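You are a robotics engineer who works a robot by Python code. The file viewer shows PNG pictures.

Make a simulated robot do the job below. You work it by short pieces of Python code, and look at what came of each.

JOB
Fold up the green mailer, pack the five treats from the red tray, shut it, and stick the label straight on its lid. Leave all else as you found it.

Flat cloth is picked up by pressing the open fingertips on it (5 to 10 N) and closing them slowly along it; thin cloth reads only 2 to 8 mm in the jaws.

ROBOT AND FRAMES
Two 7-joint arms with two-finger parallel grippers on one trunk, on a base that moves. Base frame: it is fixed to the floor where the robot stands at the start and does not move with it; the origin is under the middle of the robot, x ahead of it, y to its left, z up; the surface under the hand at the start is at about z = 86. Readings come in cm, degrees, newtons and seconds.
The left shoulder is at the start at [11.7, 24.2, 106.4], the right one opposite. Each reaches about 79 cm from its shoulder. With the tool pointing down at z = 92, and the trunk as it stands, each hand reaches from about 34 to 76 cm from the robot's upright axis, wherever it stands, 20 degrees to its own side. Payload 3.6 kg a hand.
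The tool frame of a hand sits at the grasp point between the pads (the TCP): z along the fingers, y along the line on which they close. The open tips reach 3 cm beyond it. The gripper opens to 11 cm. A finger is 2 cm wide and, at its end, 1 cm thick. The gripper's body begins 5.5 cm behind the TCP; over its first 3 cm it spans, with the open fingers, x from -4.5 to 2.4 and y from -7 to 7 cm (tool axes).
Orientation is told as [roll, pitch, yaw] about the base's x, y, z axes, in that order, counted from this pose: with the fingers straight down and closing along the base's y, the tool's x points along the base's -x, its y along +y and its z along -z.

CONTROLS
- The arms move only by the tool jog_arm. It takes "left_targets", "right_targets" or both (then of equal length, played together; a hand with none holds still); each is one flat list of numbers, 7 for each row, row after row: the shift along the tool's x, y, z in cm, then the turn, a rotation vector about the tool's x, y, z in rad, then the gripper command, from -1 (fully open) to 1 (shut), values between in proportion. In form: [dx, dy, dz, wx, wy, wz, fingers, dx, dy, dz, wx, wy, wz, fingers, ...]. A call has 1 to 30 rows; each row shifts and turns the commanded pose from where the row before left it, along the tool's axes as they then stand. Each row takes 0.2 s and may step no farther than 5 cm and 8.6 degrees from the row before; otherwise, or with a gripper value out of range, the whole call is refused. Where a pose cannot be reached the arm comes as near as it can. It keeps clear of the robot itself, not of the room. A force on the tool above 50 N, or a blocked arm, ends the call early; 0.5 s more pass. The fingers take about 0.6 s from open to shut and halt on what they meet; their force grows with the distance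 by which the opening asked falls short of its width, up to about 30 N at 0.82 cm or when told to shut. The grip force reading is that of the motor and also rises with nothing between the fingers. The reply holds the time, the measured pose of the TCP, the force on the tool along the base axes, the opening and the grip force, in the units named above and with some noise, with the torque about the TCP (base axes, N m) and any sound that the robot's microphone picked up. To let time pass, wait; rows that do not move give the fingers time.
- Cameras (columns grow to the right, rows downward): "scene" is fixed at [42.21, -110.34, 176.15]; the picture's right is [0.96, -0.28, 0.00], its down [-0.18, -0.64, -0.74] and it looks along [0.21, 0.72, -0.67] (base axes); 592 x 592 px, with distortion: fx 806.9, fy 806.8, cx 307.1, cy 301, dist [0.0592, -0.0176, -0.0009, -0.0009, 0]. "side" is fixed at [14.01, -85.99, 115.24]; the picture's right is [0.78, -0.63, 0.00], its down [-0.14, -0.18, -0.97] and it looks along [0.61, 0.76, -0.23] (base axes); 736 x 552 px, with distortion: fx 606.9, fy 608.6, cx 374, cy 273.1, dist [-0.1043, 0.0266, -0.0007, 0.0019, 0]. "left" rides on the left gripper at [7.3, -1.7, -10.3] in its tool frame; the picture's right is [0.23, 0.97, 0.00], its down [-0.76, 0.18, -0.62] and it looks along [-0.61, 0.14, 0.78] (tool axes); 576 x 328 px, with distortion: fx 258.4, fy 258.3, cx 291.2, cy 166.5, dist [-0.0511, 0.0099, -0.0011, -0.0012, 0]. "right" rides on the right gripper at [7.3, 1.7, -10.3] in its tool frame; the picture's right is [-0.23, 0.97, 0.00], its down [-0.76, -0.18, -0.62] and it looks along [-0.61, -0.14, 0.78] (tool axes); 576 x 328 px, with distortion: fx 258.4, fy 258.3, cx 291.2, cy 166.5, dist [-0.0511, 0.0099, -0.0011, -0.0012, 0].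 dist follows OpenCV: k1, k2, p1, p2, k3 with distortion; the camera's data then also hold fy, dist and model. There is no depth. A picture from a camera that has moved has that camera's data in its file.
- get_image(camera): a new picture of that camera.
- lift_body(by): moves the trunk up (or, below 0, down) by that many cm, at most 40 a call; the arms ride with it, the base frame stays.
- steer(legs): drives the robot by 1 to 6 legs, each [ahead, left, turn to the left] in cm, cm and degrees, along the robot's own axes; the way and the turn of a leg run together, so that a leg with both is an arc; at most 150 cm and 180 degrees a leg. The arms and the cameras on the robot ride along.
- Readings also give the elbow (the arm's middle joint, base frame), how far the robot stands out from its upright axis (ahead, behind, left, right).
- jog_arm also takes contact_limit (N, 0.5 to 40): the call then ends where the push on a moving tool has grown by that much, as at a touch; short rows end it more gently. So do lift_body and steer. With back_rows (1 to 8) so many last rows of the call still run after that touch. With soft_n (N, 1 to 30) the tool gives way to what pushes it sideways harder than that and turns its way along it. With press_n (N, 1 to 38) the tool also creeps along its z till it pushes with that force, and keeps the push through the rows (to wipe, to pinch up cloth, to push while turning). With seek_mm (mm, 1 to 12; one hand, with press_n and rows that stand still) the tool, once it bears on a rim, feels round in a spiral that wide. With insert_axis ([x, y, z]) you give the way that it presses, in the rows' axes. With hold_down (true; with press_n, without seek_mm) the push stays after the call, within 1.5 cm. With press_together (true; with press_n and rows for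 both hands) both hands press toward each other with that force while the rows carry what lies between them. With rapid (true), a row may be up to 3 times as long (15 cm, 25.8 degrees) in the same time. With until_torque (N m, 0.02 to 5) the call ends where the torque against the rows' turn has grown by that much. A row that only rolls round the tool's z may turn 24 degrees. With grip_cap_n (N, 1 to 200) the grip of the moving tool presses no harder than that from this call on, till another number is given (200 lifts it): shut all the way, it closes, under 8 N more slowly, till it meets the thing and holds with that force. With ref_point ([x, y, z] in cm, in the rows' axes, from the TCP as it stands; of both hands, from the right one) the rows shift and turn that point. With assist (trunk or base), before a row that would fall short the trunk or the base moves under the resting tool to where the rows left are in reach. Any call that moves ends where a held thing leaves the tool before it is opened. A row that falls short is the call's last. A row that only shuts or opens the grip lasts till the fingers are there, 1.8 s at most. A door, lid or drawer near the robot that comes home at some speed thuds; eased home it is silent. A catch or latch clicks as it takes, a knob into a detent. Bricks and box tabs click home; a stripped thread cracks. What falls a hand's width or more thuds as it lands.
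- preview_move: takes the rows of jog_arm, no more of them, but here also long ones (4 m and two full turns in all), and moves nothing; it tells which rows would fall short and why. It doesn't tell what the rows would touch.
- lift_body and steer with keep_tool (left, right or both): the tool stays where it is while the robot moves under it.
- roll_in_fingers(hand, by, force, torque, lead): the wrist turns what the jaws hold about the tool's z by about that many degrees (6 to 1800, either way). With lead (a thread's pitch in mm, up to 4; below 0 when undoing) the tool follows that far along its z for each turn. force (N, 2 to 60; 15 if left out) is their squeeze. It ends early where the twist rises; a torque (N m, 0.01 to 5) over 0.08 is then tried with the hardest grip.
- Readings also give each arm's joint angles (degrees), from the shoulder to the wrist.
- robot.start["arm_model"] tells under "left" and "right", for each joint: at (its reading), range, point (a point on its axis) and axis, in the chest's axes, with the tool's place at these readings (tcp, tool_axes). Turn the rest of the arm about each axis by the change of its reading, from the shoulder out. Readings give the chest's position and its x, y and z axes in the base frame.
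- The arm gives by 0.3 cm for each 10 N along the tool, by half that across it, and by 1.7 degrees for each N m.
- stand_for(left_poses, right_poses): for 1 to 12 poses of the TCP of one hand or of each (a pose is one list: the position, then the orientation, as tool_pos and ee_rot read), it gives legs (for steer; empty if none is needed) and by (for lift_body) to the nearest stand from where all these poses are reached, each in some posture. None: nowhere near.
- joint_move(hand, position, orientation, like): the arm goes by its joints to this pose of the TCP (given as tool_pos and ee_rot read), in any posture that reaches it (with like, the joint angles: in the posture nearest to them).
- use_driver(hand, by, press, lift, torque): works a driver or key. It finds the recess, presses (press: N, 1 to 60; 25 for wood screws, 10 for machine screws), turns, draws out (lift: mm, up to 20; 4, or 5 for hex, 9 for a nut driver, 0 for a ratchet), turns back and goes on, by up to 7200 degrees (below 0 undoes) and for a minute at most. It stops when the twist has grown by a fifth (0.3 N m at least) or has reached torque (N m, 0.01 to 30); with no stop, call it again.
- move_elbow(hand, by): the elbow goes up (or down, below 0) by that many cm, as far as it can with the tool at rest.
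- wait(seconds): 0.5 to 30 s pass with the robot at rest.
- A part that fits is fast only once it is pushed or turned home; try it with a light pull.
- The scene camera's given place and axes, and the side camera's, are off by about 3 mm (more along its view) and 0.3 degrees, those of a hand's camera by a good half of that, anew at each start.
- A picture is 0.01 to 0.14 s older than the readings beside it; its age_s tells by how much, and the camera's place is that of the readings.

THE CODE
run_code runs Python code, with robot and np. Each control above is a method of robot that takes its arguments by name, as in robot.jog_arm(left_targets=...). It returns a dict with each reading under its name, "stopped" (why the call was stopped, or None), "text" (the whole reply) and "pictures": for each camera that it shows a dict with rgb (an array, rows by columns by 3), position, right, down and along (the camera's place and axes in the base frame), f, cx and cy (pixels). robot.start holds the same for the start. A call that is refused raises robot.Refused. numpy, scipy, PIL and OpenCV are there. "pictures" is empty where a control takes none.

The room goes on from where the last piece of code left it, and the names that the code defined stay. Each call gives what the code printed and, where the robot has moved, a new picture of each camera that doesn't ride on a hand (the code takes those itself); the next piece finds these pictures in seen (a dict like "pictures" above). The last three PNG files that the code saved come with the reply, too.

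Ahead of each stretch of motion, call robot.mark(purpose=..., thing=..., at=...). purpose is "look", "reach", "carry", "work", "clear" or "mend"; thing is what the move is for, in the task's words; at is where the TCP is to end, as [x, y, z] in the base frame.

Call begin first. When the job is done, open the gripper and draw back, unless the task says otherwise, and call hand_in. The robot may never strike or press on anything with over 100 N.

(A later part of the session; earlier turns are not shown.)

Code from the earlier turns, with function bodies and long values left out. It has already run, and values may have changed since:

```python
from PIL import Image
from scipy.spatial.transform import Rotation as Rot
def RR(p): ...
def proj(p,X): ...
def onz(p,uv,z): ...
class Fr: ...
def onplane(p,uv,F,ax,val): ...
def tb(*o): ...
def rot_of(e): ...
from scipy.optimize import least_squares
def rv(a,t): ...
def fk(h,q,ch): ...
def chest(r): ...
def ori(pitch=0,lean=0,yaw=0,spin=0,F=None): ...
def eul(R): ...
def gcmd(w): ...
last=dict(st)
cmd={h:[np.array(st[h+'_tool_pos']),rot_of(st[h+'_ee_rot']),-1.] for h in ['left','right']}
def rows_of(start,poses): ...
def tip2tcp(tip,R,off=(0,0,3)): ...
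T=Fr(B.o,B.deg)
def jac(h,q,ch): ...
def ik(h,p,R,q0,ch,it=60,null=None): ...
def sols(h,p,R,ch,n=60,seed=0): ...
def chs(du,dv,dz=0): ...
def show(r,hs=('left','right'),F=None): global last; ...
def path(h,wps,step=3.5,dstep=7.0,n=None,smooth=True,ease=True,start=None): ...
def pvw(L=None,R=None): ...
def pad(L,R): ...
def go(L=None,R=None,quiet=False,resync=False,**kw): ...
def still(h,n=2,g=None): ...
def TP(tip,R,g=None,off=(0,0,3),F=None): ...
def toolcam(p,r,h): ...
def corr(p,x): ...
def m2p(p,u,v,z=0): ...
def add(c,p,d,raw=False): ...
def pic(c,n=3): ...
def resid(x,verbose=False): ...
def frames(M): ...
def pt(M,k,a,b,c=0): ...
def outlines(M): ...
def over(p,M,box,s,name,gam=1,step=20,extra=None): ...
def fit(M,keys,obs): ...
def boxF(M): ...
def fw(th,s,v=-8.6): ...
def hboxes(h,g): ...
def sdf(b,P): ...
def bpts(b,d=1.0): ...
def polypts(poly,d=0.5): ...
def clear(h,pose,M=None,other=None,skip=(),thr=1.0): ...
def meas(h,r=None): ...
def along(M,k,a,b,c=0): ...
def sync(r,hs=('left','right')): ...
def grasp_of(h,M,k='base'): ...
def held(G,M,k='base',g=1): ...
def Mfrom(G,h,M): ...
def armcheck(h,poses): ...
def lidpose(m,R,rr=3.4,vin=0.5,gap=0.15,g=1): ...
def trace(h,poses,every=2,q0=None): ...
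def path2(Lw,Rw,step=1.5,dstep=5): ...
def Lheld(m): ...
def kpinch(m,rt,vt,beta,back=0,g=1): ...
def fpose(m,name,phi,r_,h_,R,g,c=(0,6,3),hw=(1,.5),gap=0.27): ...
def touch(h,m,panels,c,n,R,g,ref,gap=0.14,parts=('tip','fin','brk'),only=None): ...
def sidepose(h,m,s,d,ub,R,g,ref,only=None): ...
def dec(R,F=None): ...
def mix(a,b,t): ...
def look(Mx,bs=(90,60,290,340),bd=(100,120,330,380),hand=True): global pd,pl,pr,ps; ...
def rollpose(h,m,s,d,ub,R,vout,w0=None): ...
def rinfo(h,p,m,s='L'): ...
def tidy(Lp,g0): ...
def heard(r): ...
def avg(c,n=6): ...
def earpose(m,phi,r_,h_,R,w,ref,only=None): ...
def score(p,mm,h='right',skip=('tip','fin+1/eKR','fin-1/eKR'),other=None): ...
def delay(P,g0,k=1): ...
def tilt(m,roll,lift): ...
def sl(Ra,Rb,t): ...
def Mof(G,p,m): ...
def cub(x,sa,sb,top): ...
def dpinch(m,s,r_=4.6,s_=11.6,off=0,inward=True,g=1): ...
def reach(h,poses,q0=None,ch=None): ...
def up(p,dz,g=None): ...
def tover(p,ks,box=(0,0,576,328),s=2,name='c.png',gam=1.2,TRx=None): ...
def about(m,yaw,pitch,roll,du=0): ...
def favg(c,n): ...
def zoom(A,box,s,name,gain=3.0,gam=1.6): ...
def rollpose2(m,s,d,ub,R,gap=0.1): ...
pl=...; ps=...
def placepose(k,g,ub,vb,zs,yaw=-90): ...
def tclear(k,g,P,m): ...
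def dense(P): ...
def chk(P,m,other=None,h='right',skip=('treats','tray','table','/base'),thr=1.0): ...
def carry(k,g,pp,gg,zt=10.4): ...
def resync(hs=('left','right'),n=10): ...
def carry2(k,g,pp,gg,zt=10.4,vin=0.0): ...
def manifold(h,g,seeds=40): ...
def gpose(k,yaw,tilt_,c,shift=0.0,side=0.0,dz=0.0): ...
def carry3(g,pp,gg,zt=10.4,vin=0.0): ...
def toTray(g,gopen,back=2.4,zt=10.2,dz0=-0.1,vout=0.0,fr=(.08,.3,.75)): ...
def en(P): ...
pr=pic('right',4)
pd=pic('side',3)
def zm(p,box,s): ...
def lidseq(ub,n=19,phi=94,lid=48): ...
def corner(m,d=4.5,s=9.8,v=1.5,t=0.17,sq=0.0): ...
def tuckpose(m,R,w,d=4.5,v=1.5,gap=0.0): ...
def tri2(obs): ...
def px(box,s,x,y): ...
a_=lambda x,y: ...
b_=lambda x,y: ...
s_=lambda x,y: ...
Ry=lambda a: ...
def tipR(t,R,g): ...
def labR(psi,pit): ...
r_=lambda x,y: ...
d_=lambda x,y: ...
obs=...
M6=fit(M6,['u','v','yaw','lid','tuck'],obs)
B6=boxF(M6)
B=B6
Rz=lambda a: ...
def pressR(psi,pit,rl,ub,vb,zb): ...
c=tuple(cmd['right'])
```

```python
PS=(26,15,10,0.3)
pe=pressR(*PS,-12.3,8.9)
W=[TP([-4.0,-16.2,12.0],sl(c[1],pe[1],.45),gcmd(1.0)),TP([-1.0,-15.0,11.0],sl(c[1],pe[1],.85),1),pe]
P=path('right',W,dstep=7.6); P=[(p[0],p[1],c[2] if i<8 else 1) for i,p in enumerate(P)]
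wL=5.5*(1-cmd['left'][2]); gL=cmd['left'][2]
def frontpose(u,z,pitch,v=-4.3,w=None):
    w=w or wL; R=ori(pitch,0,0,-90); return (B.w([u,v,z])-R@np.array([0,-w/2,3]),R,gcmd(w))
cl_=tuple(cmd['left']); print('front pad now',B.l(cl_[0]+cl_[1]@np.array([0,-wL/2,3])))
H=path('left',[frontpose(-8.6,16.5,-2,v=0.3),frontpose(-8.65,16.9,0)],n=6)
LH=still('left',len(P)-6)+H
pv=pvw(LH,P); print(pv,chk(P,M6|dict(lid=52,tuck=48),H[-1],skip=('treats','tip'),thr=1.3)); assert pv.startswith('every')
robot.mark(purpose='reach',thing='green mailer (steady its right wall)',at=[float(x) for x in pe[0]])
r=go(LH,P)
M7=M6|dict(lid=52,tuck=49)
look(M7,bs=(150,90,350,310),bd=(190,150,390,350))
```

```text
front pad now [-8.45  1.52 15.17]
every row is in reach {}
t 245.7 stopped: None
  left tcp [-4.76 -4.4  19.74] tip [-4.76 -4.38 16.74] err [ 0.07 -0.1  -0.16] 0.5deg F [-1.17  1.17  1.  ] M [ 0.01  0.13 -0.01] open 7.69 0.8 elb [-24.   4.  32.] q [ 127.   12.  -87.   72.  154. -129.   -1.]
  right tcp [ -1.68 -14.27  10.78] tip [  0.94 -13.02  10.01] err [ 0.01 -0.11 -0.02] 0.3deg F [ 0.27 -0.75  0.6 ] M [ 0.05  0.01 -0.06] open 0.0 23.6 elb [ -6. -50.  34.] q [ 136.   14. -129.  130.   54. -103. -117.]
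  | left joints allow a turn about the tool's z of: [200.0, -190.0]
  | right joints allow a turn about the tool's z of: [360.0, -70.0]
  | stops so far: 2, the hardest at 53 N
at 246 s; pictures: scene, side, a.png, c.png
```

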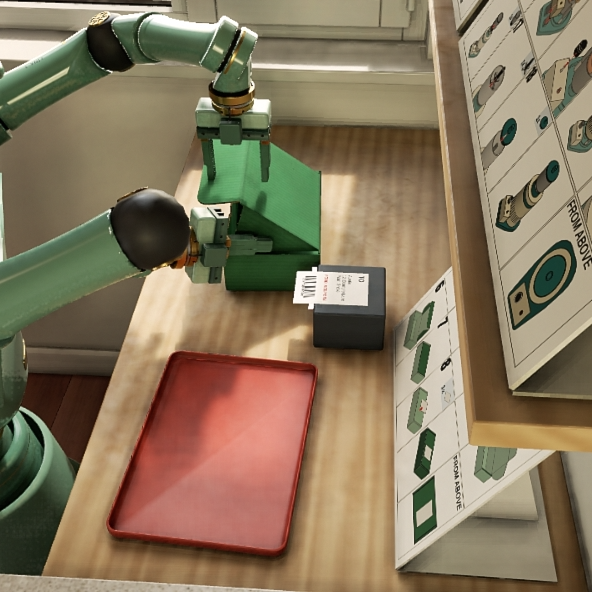

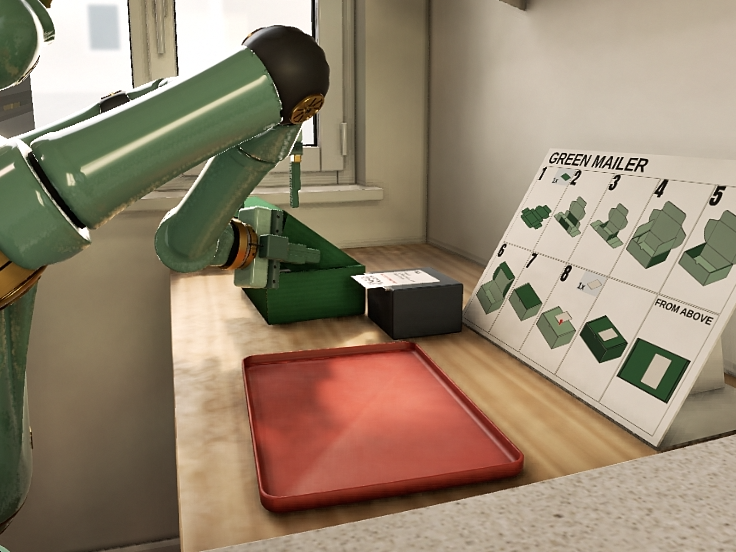

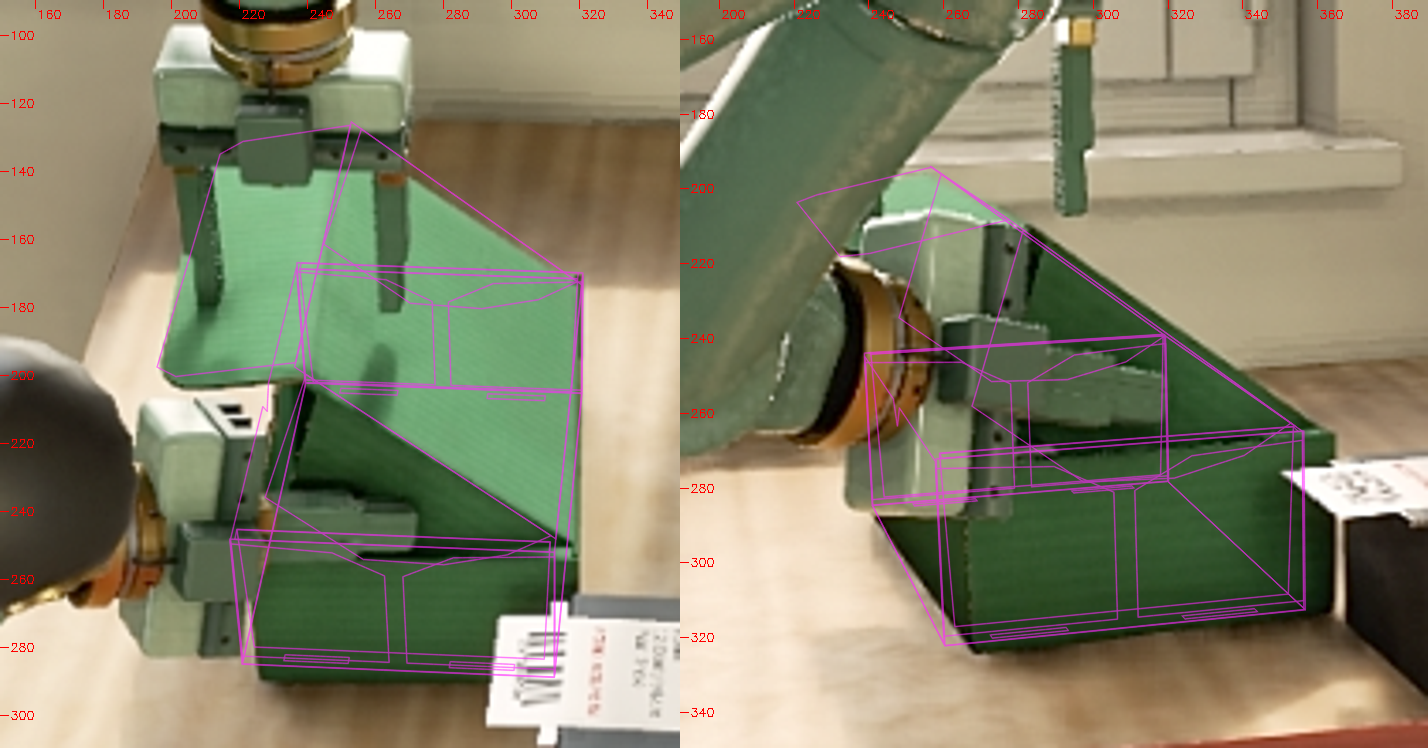

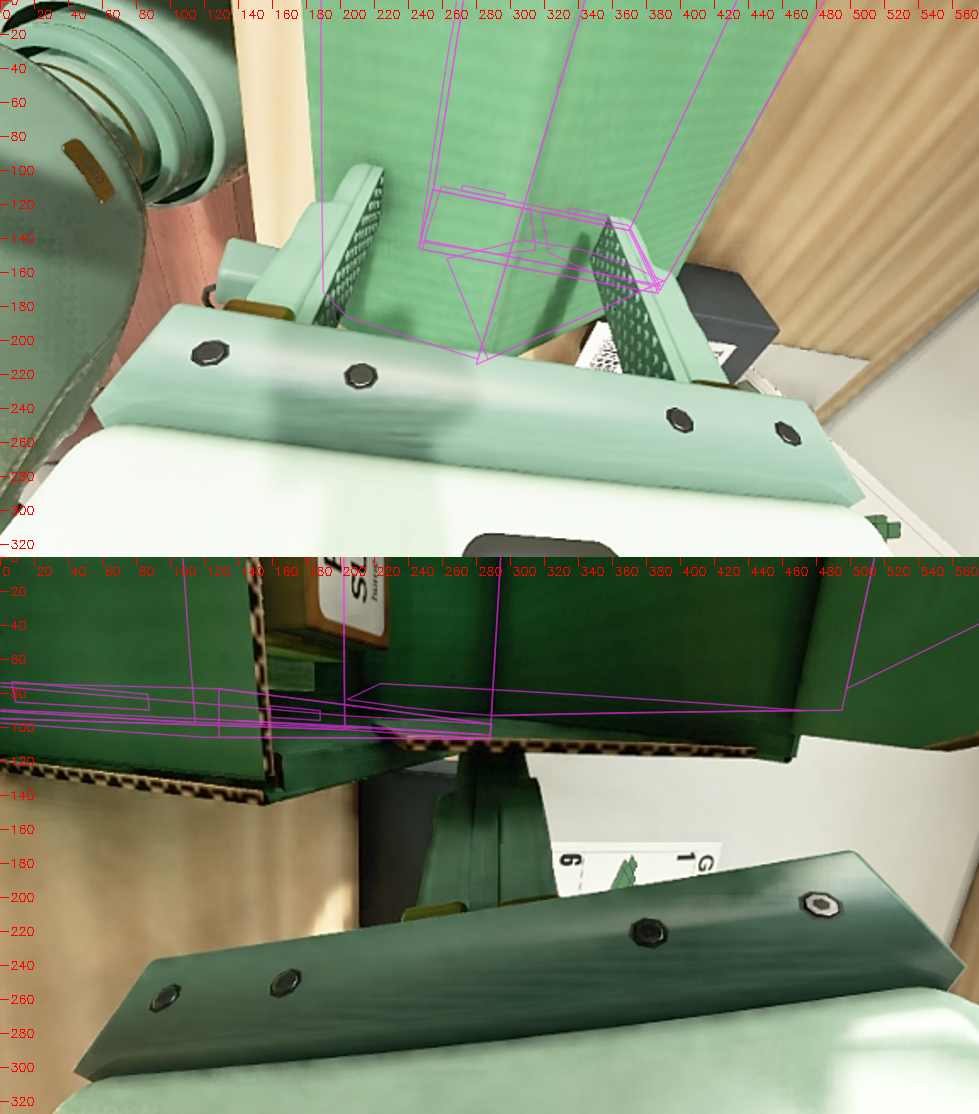

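```python
Image.fromarray(over(pr,None,(100,0,576,180),3,None,1.9,10)).save('b.png')
A=over(pd,None,(225,185,385,335),5.5,None,1.5,10); Bm=over(ps,None,(185,125,335,300),5.5,None,1.5,10)
Hh=max(A.shape[0],Bm.shape[0]); im=np.zeros((Hh,A.shape[1]+Bm.shape[1],3),np.uint8); im[:A.shape[0],:A.shape[1]]=A; im[:Bm.shape[0],A.shape[1]:]=Bm; Image.fromarray(im).save('a.png')
```

```text
at 246 s; pictures: b.png, a.png
```

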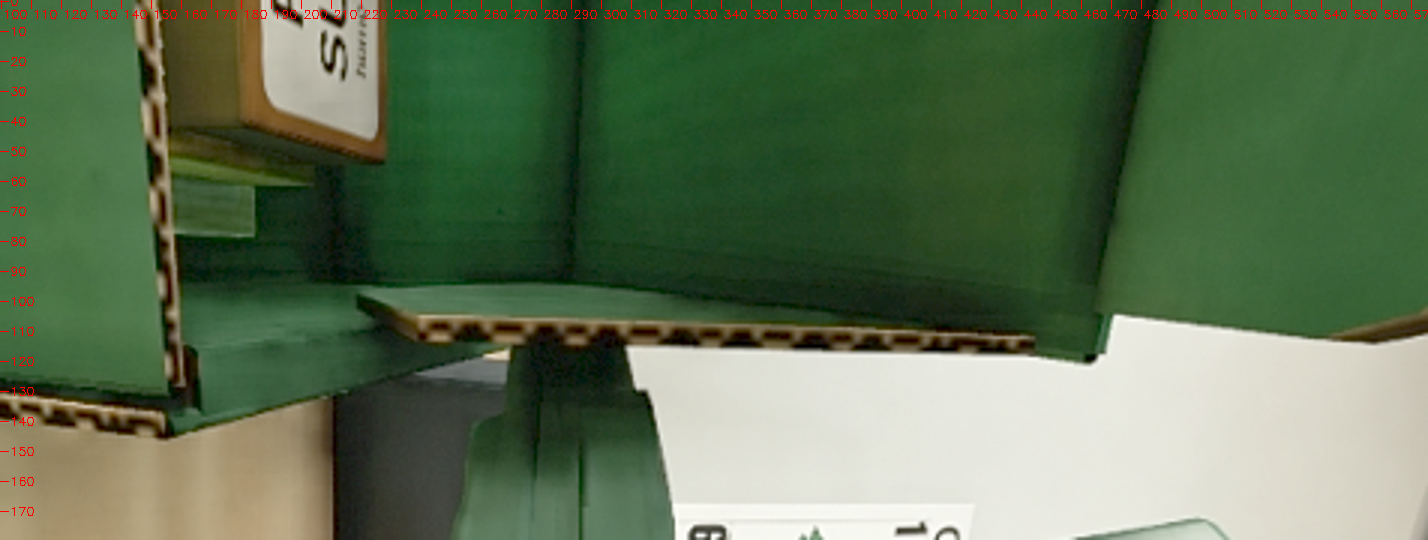

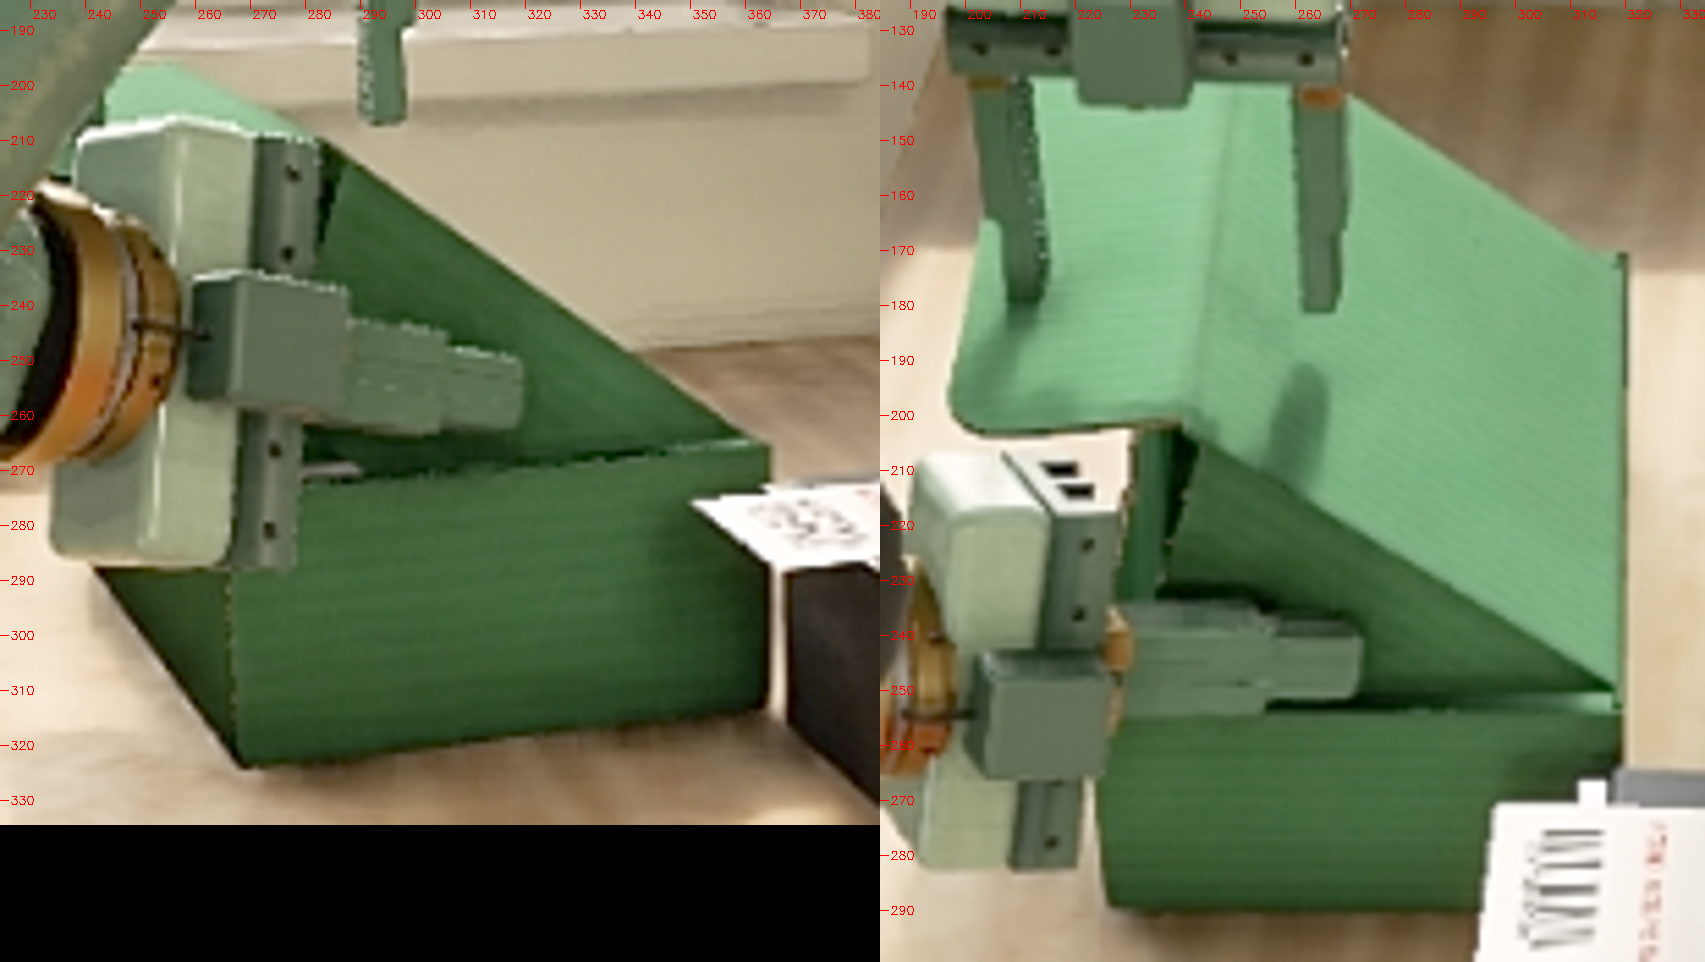

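```python
r_=lambda x,y:np.array(px((100,0),3,x,y)); d_=lambda x,y:np.array(px((225,185),5.5,x,y)); s_=lambda x,y:np.array(px((185,125),5.5,x-880,y))
obs=[(pr,'tuck',0.1,-10.8,r_(1106,316)),(pr,'dR',7.1,12.2,r_(417,329)),(pr,'dR',7.1,6.4,r_(360,300)),(pr,'dR',0.3,14.6,r_(1035,345)),(pr,'F',7.8,12.05,r_(178,392)),(pr,'lid',15.35,-11.15,r_(1096,358)),
(pd,'base',-7.95,-12.35,d_(243,768)),(pd,'base',7.95,-12.35,d_(768,706)),(pd,'base',-7.95,12.3,d_(90,566)),(pd,'tuck',0.1,10.8,d_(175,66)),
(ps,'base',-7.95,-12.35,s_(1110,908)),(ps,'lid',15.35,-11.1,s_(1185,420)),(ps,'tuck',6.7,-10.1,s_(960,422)),(ps,'K',7.9,12.2,s_(1625,255)),(ps,'K',7.9,-12.2,s_(1620,710))]
M7=fit(M7,['u','v','yaw','lid','tuck','dR'],obs); B7=boxF(M7); B=B7
mR=meas('right'); mL=meas('left')
print('R corners',[B.l(mR[0]+mR[1]@np.array(q)) for q in ((1,-1,3),(1,1,3),(-1,-1,3),(1,-1.7,.5))])
print('wall outer top',[B.l(onz(pr,r_(*q),86+7.95)) for q in ((170,436),(300,402),(420,371),(505,349))])
print('L pads',[B.l(mL[0]+mL[1]@np.array([0,s*wL/2,3])) for s in (-1,1)],dec(mL[1]))
o,Q=frames(M7)['tuck']; print('front pad in tuck frame',(mL[0]+mL[1]@np.array([0,-wL/2,3])-o)@Q)
print(clear('right',mR,M7,None,skip=('treats',),thr=1.3))
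Image.fromarray(over(pr,M7,(100,0,576,180),3,None,1.9,10)).save('b.png')
```

```text
{'u': 4.22, 'v': -8.57, 'yaw': 3.55, 'lid': 52.73, 'tuck': 43.35, 'dR': 88.37} res [ 1.1  1.2 -0.5  0.2 -3.1 -0.2 -3.6 -0.6 -0.6  2.5  1.3 -2.5  1.3 -0.8  1.6 -1.   0.1 -1.6  0.4 -1.   1.1 -0.3  3.3  0.4  2.7 -0.1  0.8 -0.4  1.9 -1. ]
R corners [array([ -1.07, -11.79,   8.89]), array([ -0.74, -11.27,  10.8 ]), array([ -0.24, -13.58,   9.23]), array([ -3.43, -12.89,   8.86])]
wall outer top [array([ -7.93, -12.42,   7.85]), array([ -5.64, -12.43,   7.85]), array([ -2.11, -12.44,   7.85]), array([  2.18, -12.45,   7.85])]
L pads [array([-9.5 , -3.24, 16.74]), array([-1.87, -3.71, 16.74])] ('x', array([0.06, 1.  , 0.01]), 'y', array([ 1.  , -0.06,  0.  ]), 'z', array([ 0.  ,  0.01, -1.  ]))
front pad in tuck frame [ 5.16 -3.24  0.01]
{'tip-1/dR': 0.3, 'fin-1/dR': 1.1, 'tip+1/dR': 0.1, 'fin+1/dR': 0.7, 'body/tuck': 1.2, 'tip-1/WR': 0.9, 'fin-1/WR': 1.0, 'tip-1/SR': 0.7, 'fin-1/SR': 1.0, 'tip-1/IR': 0.9}
at 246 s; pictures: b.png
```

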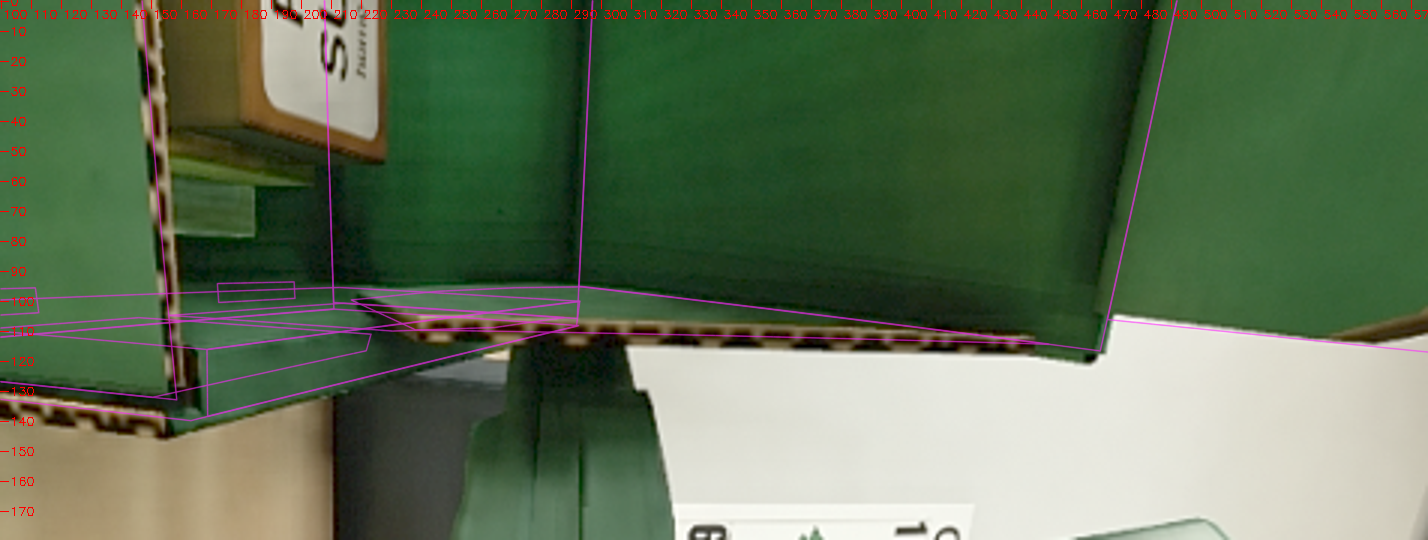

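```python
def pressR(psi,pit,rl,ub,vb,zb):
    R=labR(psi,pit)@Rz(-rl); return (B.w([ub,vb,zb])-R@np.array([1,-1.0,3]),R,1)
corr_=cmd['right'][0]-mR[0]; print(B.R.T@corr_)
p1=pressR(26,15,0,-0.8,-11.74,8.35); p2=pressR(26,15,0,-0.8,-11.74,7.2)
p1=(p1[0]+corr_*0.7,p1[1],1); p2=(p2[0]+corr_*0.7,p2[1],1)
P=path('right',[p1],n=2); P2=path('right',[p2],n=4,ease=False,start=P[-1])
print(pvw(None,P+P2),clear('right',p1,M7,meas('left'),skip=('treats',),thr=0.8))
robot.mark(purpose='work',thing='green mailer (steady its right wall)',at=[float(x) for x in p2[0]])
r=go(None,P+P2,contact_limit=15)
cmd['right'][2]=1; show(r,('left',))
mR=meas('right'); print('corner',B.l(mR[0]+mR[1]@np.array((1,-1,3))))
look(M7,bs=(150,90,350,310),bd=(190,150,390,350))
```

```text
[-0.    0.11  0.02]
every row is in reach {'tip-1/dR': 0.2, 'tip+1/dR': 0.2, 'tip-1/WR': 0.3, 'fin-1/WR': 0.4, 'tip-1/SR': 0.2, 'fin-1/SR': 0.4, 'tip-1/IR': 0.3}
t 247.3 stopped: None
  right tcp [ -2.81 -13.6    9.4 ] tip [ -0.12 -12.49   8.68] err [ 0.05 -0.    0.45] 1.2deg F [ 1.44 -2.39 13.7 ] M [ 0.2  -0.34 -0.06] open 0.0 23.6 elb [ -4. -51.  32.] q [ 131.   16. -129.  129.   51. -106. -107.]
  | right joints allow a turn about the tool's z of: [360.0, -80.0]
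  | stops so far: 2, the hardest at 53 N
t 247.3 stopped: None
  left tcp [-5.93 -3.53 19.73] tip [-5.93 -3.51 16.73] err [-0.18 -0.14 -0.17] 0.5deg F [0.93 0.38 0.1 ] M [ 0.04  0.03 -0.01] open 7.68 0.0 elb [-24.   4.  32.] q [ 126.   12.  -87.   72.  154. -129.   -1.]
  | right joints allow a turn about the tool's z of: [360.0, -80.0]
  | stops so far: 2, the hardest at 53 N
corner [ -0.72 -11.65   7.71]
at 247 s; pictures: scene, side, a.png, c.png
```

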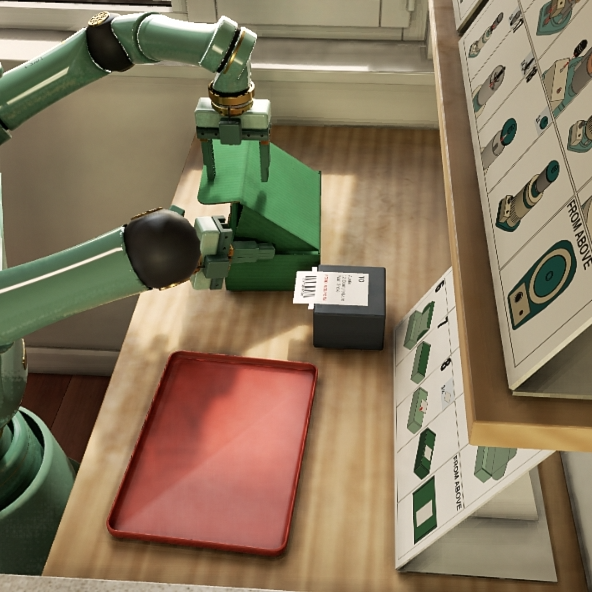

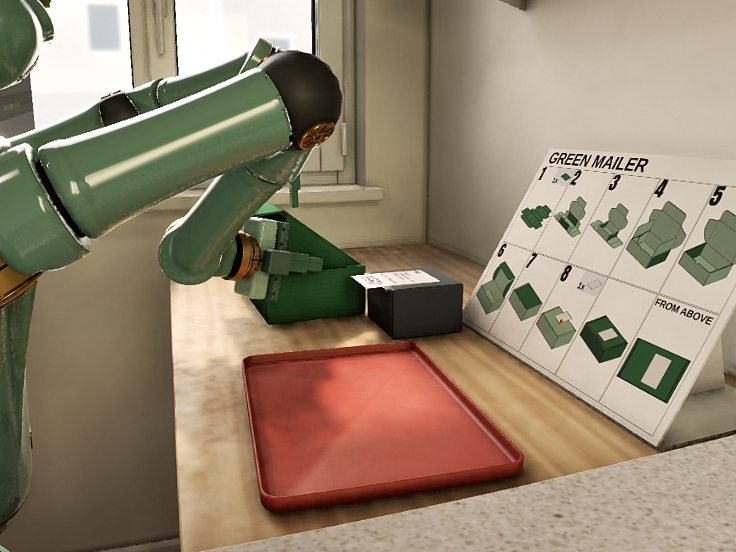

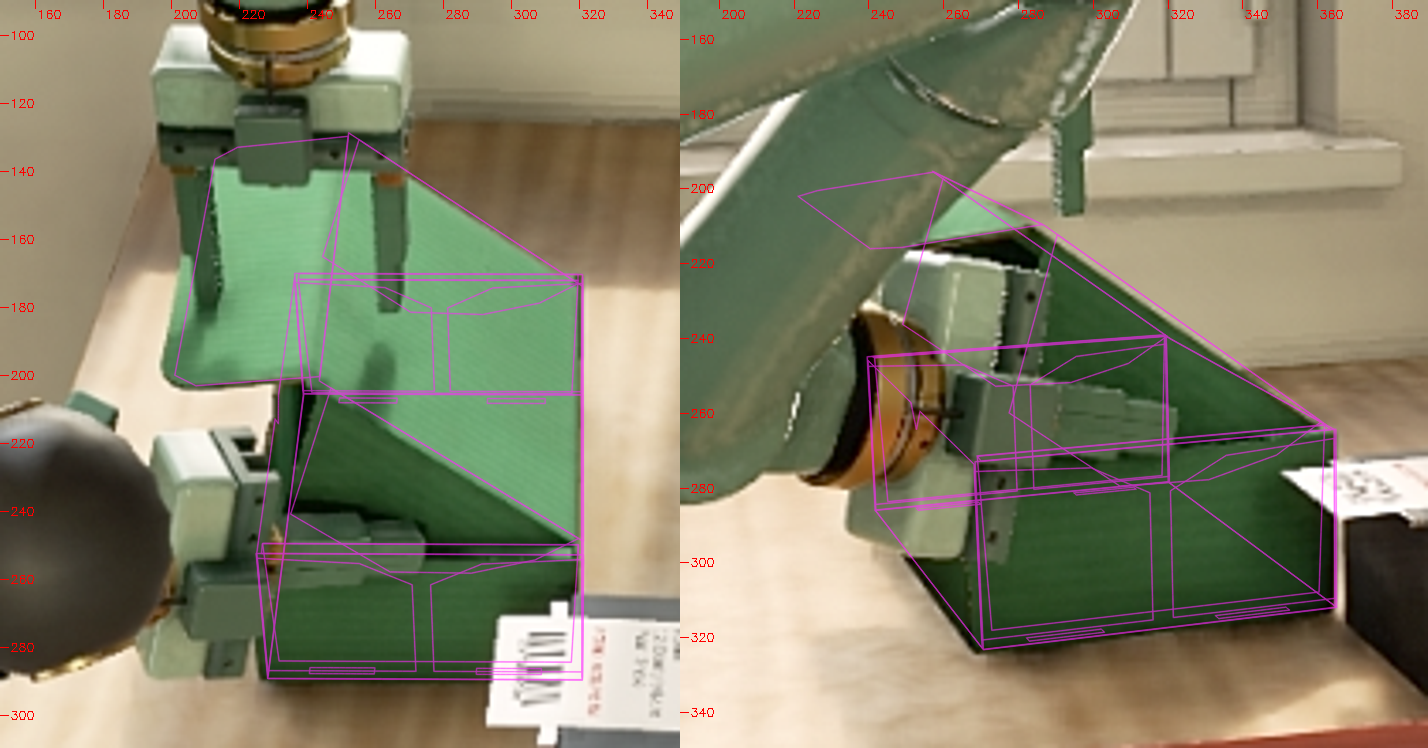

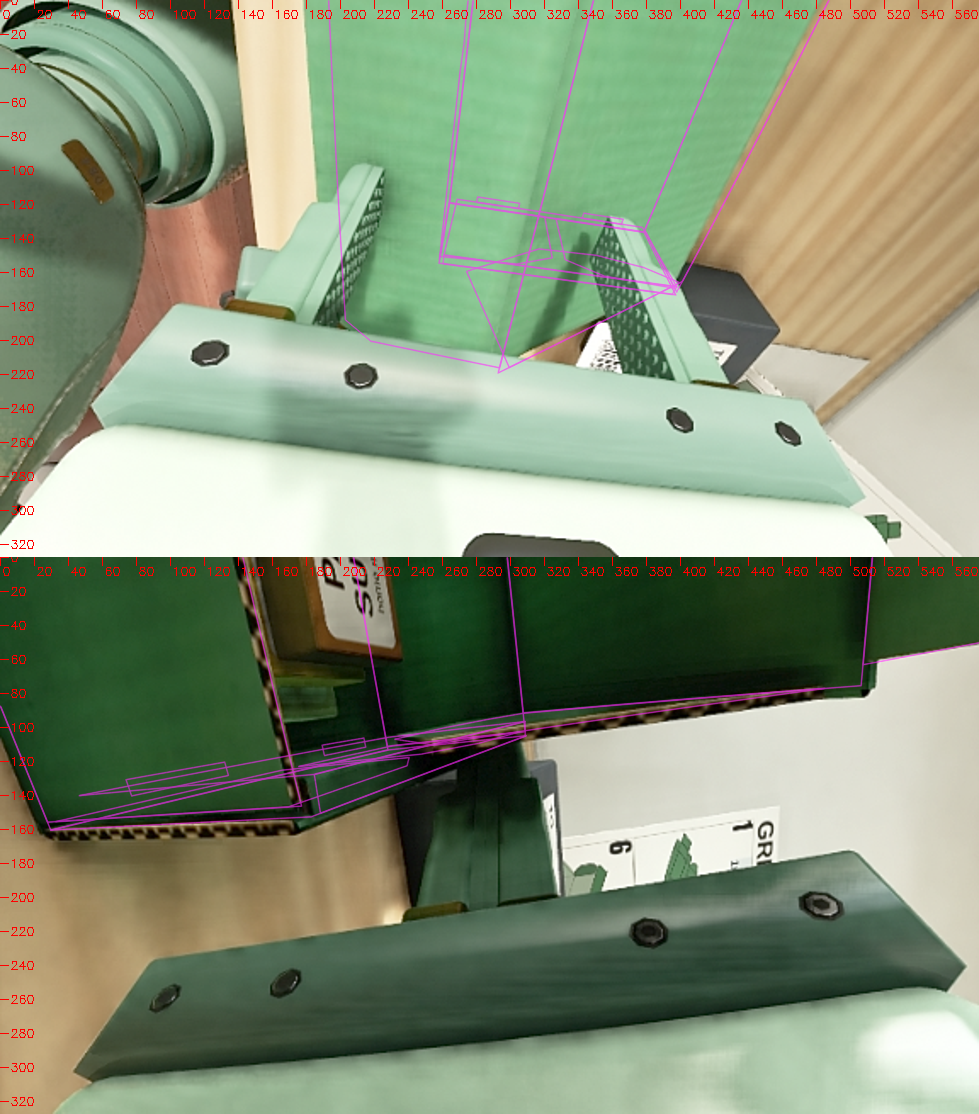

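```python
Image.fromarray(over(pl,None,(150,0,510,230),3.2,None,0.7,10)).save('b.png')
A=over(pd,None,(225,185,385,335),5.5,None,1.5,10); Bm=over(ps,None,(185,125,335,300),5.5,None,1.2,10)
Hh=max(A.shape[0],Bm.shape[0]); im=np.zeros((Hh,A.shape[1]+Bm.shape[1],3),np.uint8); im[:A.shape[0],:A.shape[1]]=A; im[:Bm.shape[0],A.shape[1]:]=Bm; Image.fromarray(im).save('a.png')
Image.fromarray(over(pr,None,(0,0,576,200),2.8,None,1.9,20)).save('c.png')
```

```text
at 247 s; pictures: b.png, a.png, c.png
```

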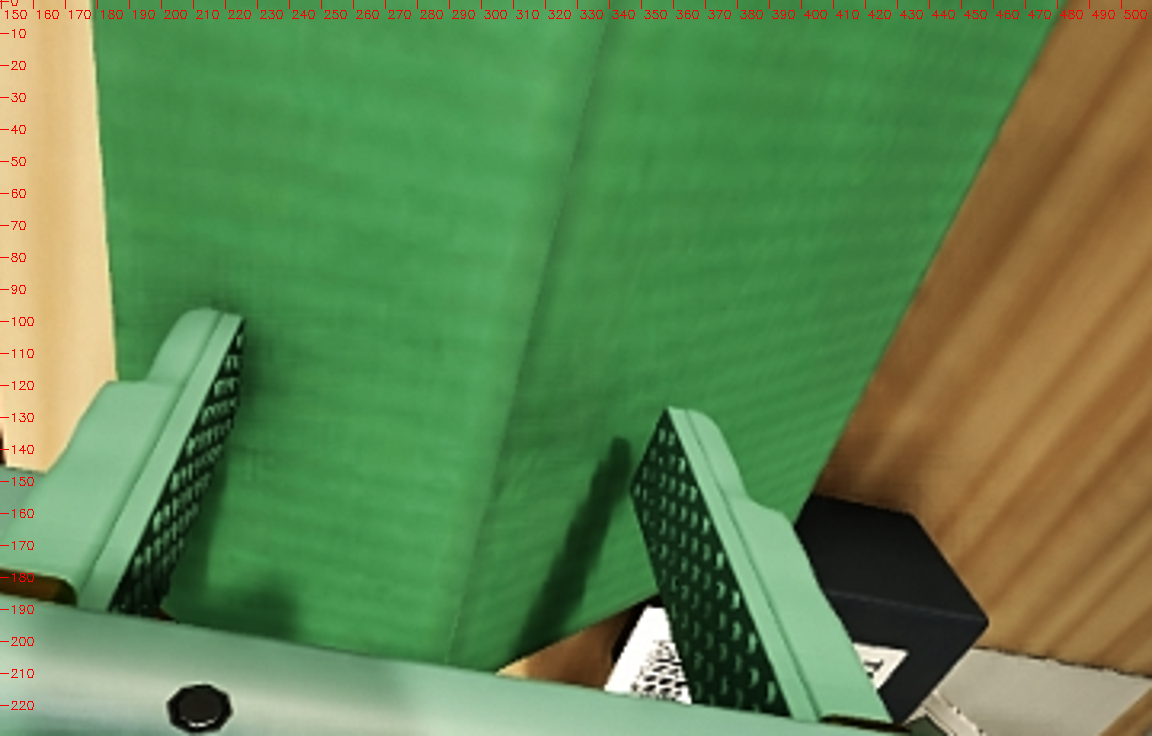

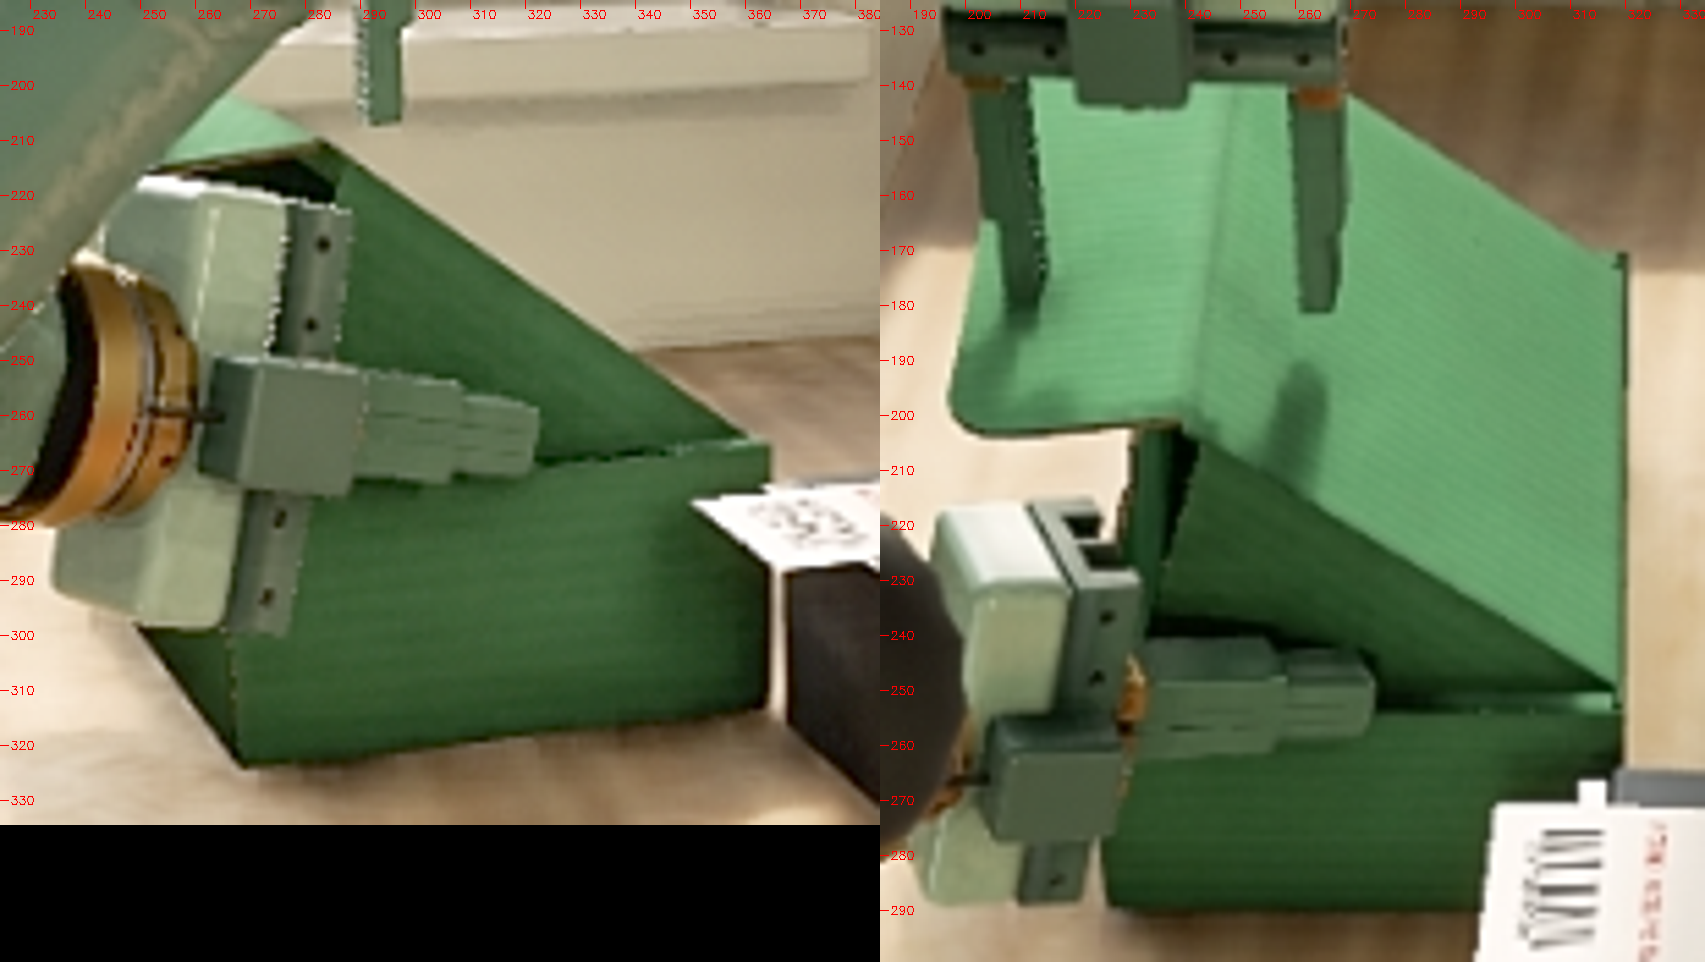

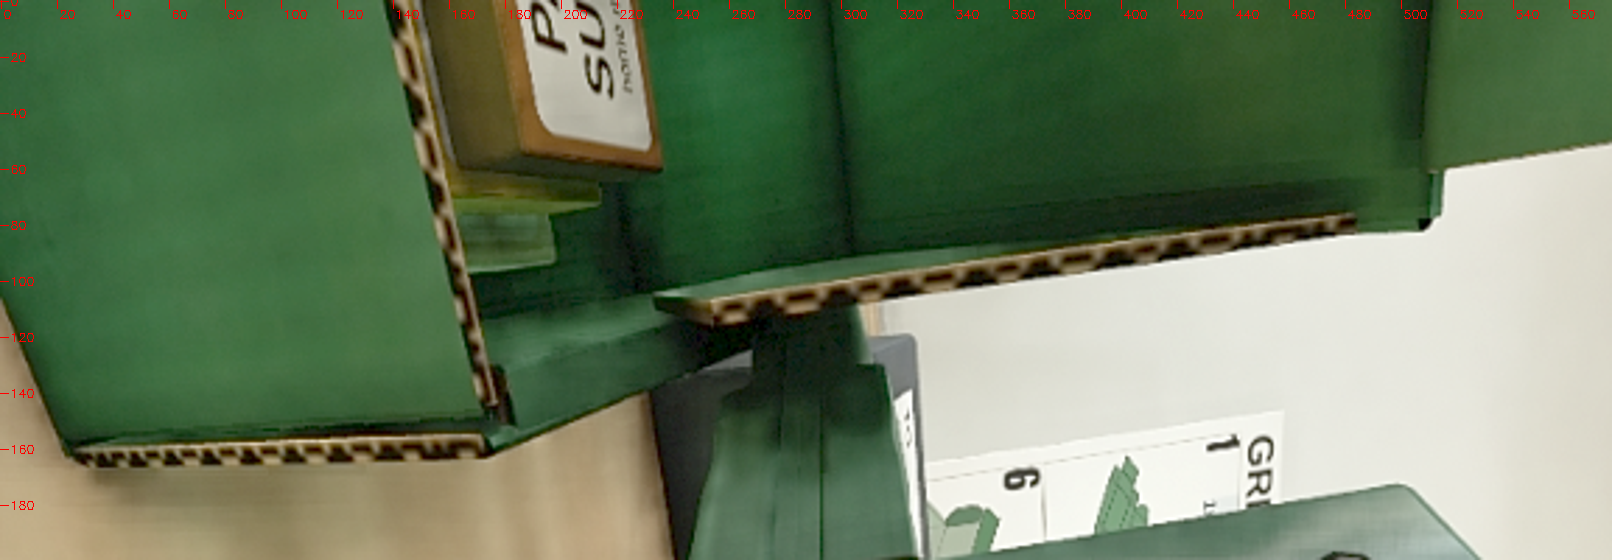

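```python
def fit2(M,keys,pts,lines,w=None):
    def f(x):
        m=dict(M); m.update(zip(keys,x)); Fm=frames(m); P3=lambda k,a:Fm[k][0]+Fm[k][1]@np.array((list(a)+[0])[:3],float); out=[]
        for p,k,a,uv in pts:
            P=P3(k,a); out+=list((proj(p,P)-uv)*np.linalg.norm(P-p['position'])/p['f'])
        for p,k,a,b,uvs in lines:
            Ls=np.linspace(P3(k,a),P3(k,b),60); cam=(Ls-p['position'])@RR(p).T; okk=(cam[:,2]>1)&(np.hypot(cam[:,0],cam[:,1])<1.7*cam[:,2]); Ls=Ls[okk]; U=proj(p,Ls)
            for uv in uvs:
                i=min(np.linalg.norm(U-uv,axis=1).argmin(),len(U)-2); t=U[i+1]-U[i]; t/=np.linalg.norm(t); e=uv-U[i]
                out.append((t[0]*e[1]-t[1]*e[0])*np.linalg.norm(Ls[i]-p['position'])/p['f'])
        return np.array(out)
    s=least_squares(f,[M[k] for k in keys],loss='soft_l1',f_scale=0.2); m=dict(M); m.update(zip(keys,map(float,s.x)))
    print({k:round(m[k],2) for k in keys},'res cm',np.round(s.fun,2)); return m
r_=lambda x,y:np.array(px((0,0),2.8,x,y)); l_=lambda x,y:np.array(px((150,0),3.2,x,y))
pts=[(pd,'base',(-7.95,-12.4),d_(243,768)),(pd,'base',(7.95,-12.4),d_(768,706)),(pd,'lid',(15.35,-11.15,-.1),d_(322,142)),
(ps,'base',(-7.95,-12.4),s_(1110,908)),(ps,'lid',(15.35,-11.1,-.1),s_(1185,420)),(ps,'K',(7.9,12.2),s_(1625,255)),(ps,'K',(7.9,-12.2),s_(1620,710)),
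(pr,'dR',(7.1,12.2),r_(712,312)),(pr,'F',(7.8,12.05),r_(490,408)),(pr,'lid',(15.35,-11.15),r_(1432,222)),(pr,'base',(-7.95,-12.3),r_(72,455))]
lines=[(pl,'tuck',(6.9,9.7,-.1),(6.9,-9.7,-.1),[l_(92,5),l_(104,200),l_(116,370)]),(pl,'lid',(15.25,11,-.15),(15.25,-11,-.15),[l_(605,30),l_(530,300),l_(450,660)]),
(pl,'K',(7.95,12,-.15),(7.95,-12,-.15),[l_(1068,0),l_(810,495)]),(pl,'lid',(15.3,-11.2,-.1),(0,-11.2,-.1),[l_(500,670),l_(650,598)]),
(ps,'tuck',(6.9,9.7),(6.9,-9.7),[s_(978,235),s_(950,385)]),(ps,'tuck',(0,-10.8),(5.8,-10.75),[s_(1000,437),s_(1150,423)]),(pd,'tuck',(0,-10.8),(5.8,-10.75),[d_(165,168),d_(290,150)])]
M8=fit2(M7,['u','v','yaw','lid','tuck','dR'],pts,lines); B8=boxF(M8); B=B8
mL=meas('left'); o,Q=frames(M8)['tuck']; print('front pad in tuck frame',(mL[0]+mL[1]@np.array([0,-wL/2,3])-o)@Q, B.l(mL[0]+mL[1]@np.array([0,-wL/2,3])))
mR=meas('right'); print('corner',B.l(mR[0]+mR[1]@np.array((1,-1,3))))
```

```text
{'u': 3.85, 'v': -8.62, 'yaw': 3.7, 'lid': 53.74, 'tuck': 39.51, 'dR': 88.67} res cm [-0.11 -0.06 -0.03 -0.11  0.17  0.07 -0.15  0.02  0.09  0.19 -0.26 -0.07 -0.02 -0.16 -0.41  0.03 -0.18  0.16 -0.23 -0.06 -0.45  0.2   0.01  0.06  0.1  -0.09
  0.11  0.03  0.08  0.22  0.03 -0.03  0.17  0.16 -0.2   0.04 -0.11 -0.01]
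front pad in tuck frame [ 4.87 -3.21  0.07] [-9.38 -3.21 16.73]
corner [ -0.38 -11.62   7.71]
at 247 s; pictures: none, as the robot has not moved
```

```python
from scipy.optimize import brentq
def tuckgrip(m,d,gap,v=-3.3,w=None,pmin=-2):
    w=w or wL; Fm=frames(m); o,Q=Fm['tuck']; A=o+Q@np.array([d,v,-0.17]); ol,Ql=Fm['lid']; Bf=boxF(m)
    h=lambda p:-((A+w*(Bf.R@np.array([np.cos(np.radians(p)),0,np.sin(np.radians(p))]))-ol)@Ql[:,2])-0.17-gap
    p=max(pmin,brentq(h,-30,60)); R=ori(p,0,0,-90,F=Bf)
    return (A-R@np.array([0,-w/2,3]),R,gL if w==wL else gcmd(w)),p
FT=[]; taus=[47,54,62,70,78,86,93,99,103.5,106]
for i,t_ in enumerate(taus):
    m=M8|dict(tuck=t_); f=(t_-42)/64
    p,pit=tuckgrip(m,4.87-0.27*min(1,f*1.6),max(0.0,0.55*(101-t_)/30),pmin=0)
    if i<2: p=(p[0],sl(cmd['left'][1],p[1],(i+1)/3),p[2])
    p=(p[0]+(cmd['left'][0]-mL[0])*0.7,p[1],p[2]); FT.append(p)
    print(t_,round(pit,1),B.l(p[0]+p[1]@np.array([0,-wL/2,3])),B.l(p[0]+p[1]@np.array([0,wL/2,3])),clear('left',p,m,mR,skip=('treats','tip'),thr=1.0),clear('right',mR,m,None,skip=('treats','/dR','/WR','/SR','/IR'),thr=1.0))
pv=pvw(FT); print(pv); assert pv.startswith('every')
robot.mark(purpose='work',thing='green mailer (tuck flap)',at=[float(x) for x in FT[-1][0]])
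r=go(FT,None); show(r,('right',))
look(M8|dict(tuck=106),bs=(150,90,350,310),bd=(190,150,390,350))
```

```text
47 0.6 [-9.2  -3.05 16.49] [-1.56 -3.36 16.51] {} {'fin-1/eFR': 0.6}
54 2.7 [-9.06 -3.13 15.96] [-1.42 -3.28 16.2 ] {} {'fin-1/eFR': 0.6}
62 4.4 [-8.74 -3.2  15.3 ] [-1.12 -3.2  15.89] {} {'fin-1/eFR': 0.6}
70 5.4 [-8.39 -3.2  14.74] [-0.78 -3.2  15.46] {} {'fin-1/eFR': 0.6}
78 5.4 [-7.97 -3.2  14.25] [-0.36 -3.2  14.97] {} {'fin-1/eFR': 0.6}
86 4.8 [-7.5 -3.2 13.8] [ 0.11 -3.2  14.44] {} {'fin-1/eFR': 0.6}
93 3.8 [-7.06 -3.2  13.45] [ 0.56 -3.2  13.95] {} {'fin-1/eFR': 0.6}
99 2.4 [-6.66 -3.2  13.19] [ 0.98 -3.2  13.51] {} {'fin-1/eFR': 0.6}
103.5 1.5 [-6.34 -3.2  13.02] [ 1.31 -3.2  13.22] {} {'fin-1/eFR': 0.6}
106 1.1 [-6.15 -3.2  12.94] [ 1.49 -3.2  13.09] {'fin-1/tuck': 0.9} {'fin-1/eFR': 0.6}
every row is in reach
t 249.6 stopped: None
  left tcp [-2.68 -3.36 16.01] tip [-2.64 -3.35 13.01] err [-0.3  -0.15 -0.  ] 0.4deg F [-4.36  1.    3.2 ] M [ 0.02  0.21 -0.05] open 7.71 1.6 elb [-22.   3.  29.] q [ 121.   10.  -87.   68.  145. -125.   -3.]
  | left joints allow a turn about the tool's z of: [190.0, -200.0]
  | stops so far: 2, the hardest at 53 N
t 249.6 stopped: None
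  right tcp [ -2.48 -13.54   9.4 ] tip [  0.21 -12.44   8.69] err [0.04 0.01 0.45] 1.3deg F [ 2.39 -1.38 11.7 ] M [ 0.19 -0.32 -0.07] open 0.0 23.6 elb [ -4. -51.  32.] q [ 131.   16. -129.  129.   51. -106. -107.]
  | left joints allow a turn about the tool's z of: [190.0, -200.0]
  | stops so far: 2, the hardest at 53 N
at 250 s; pictures: scene, side, a.png, c.png
```

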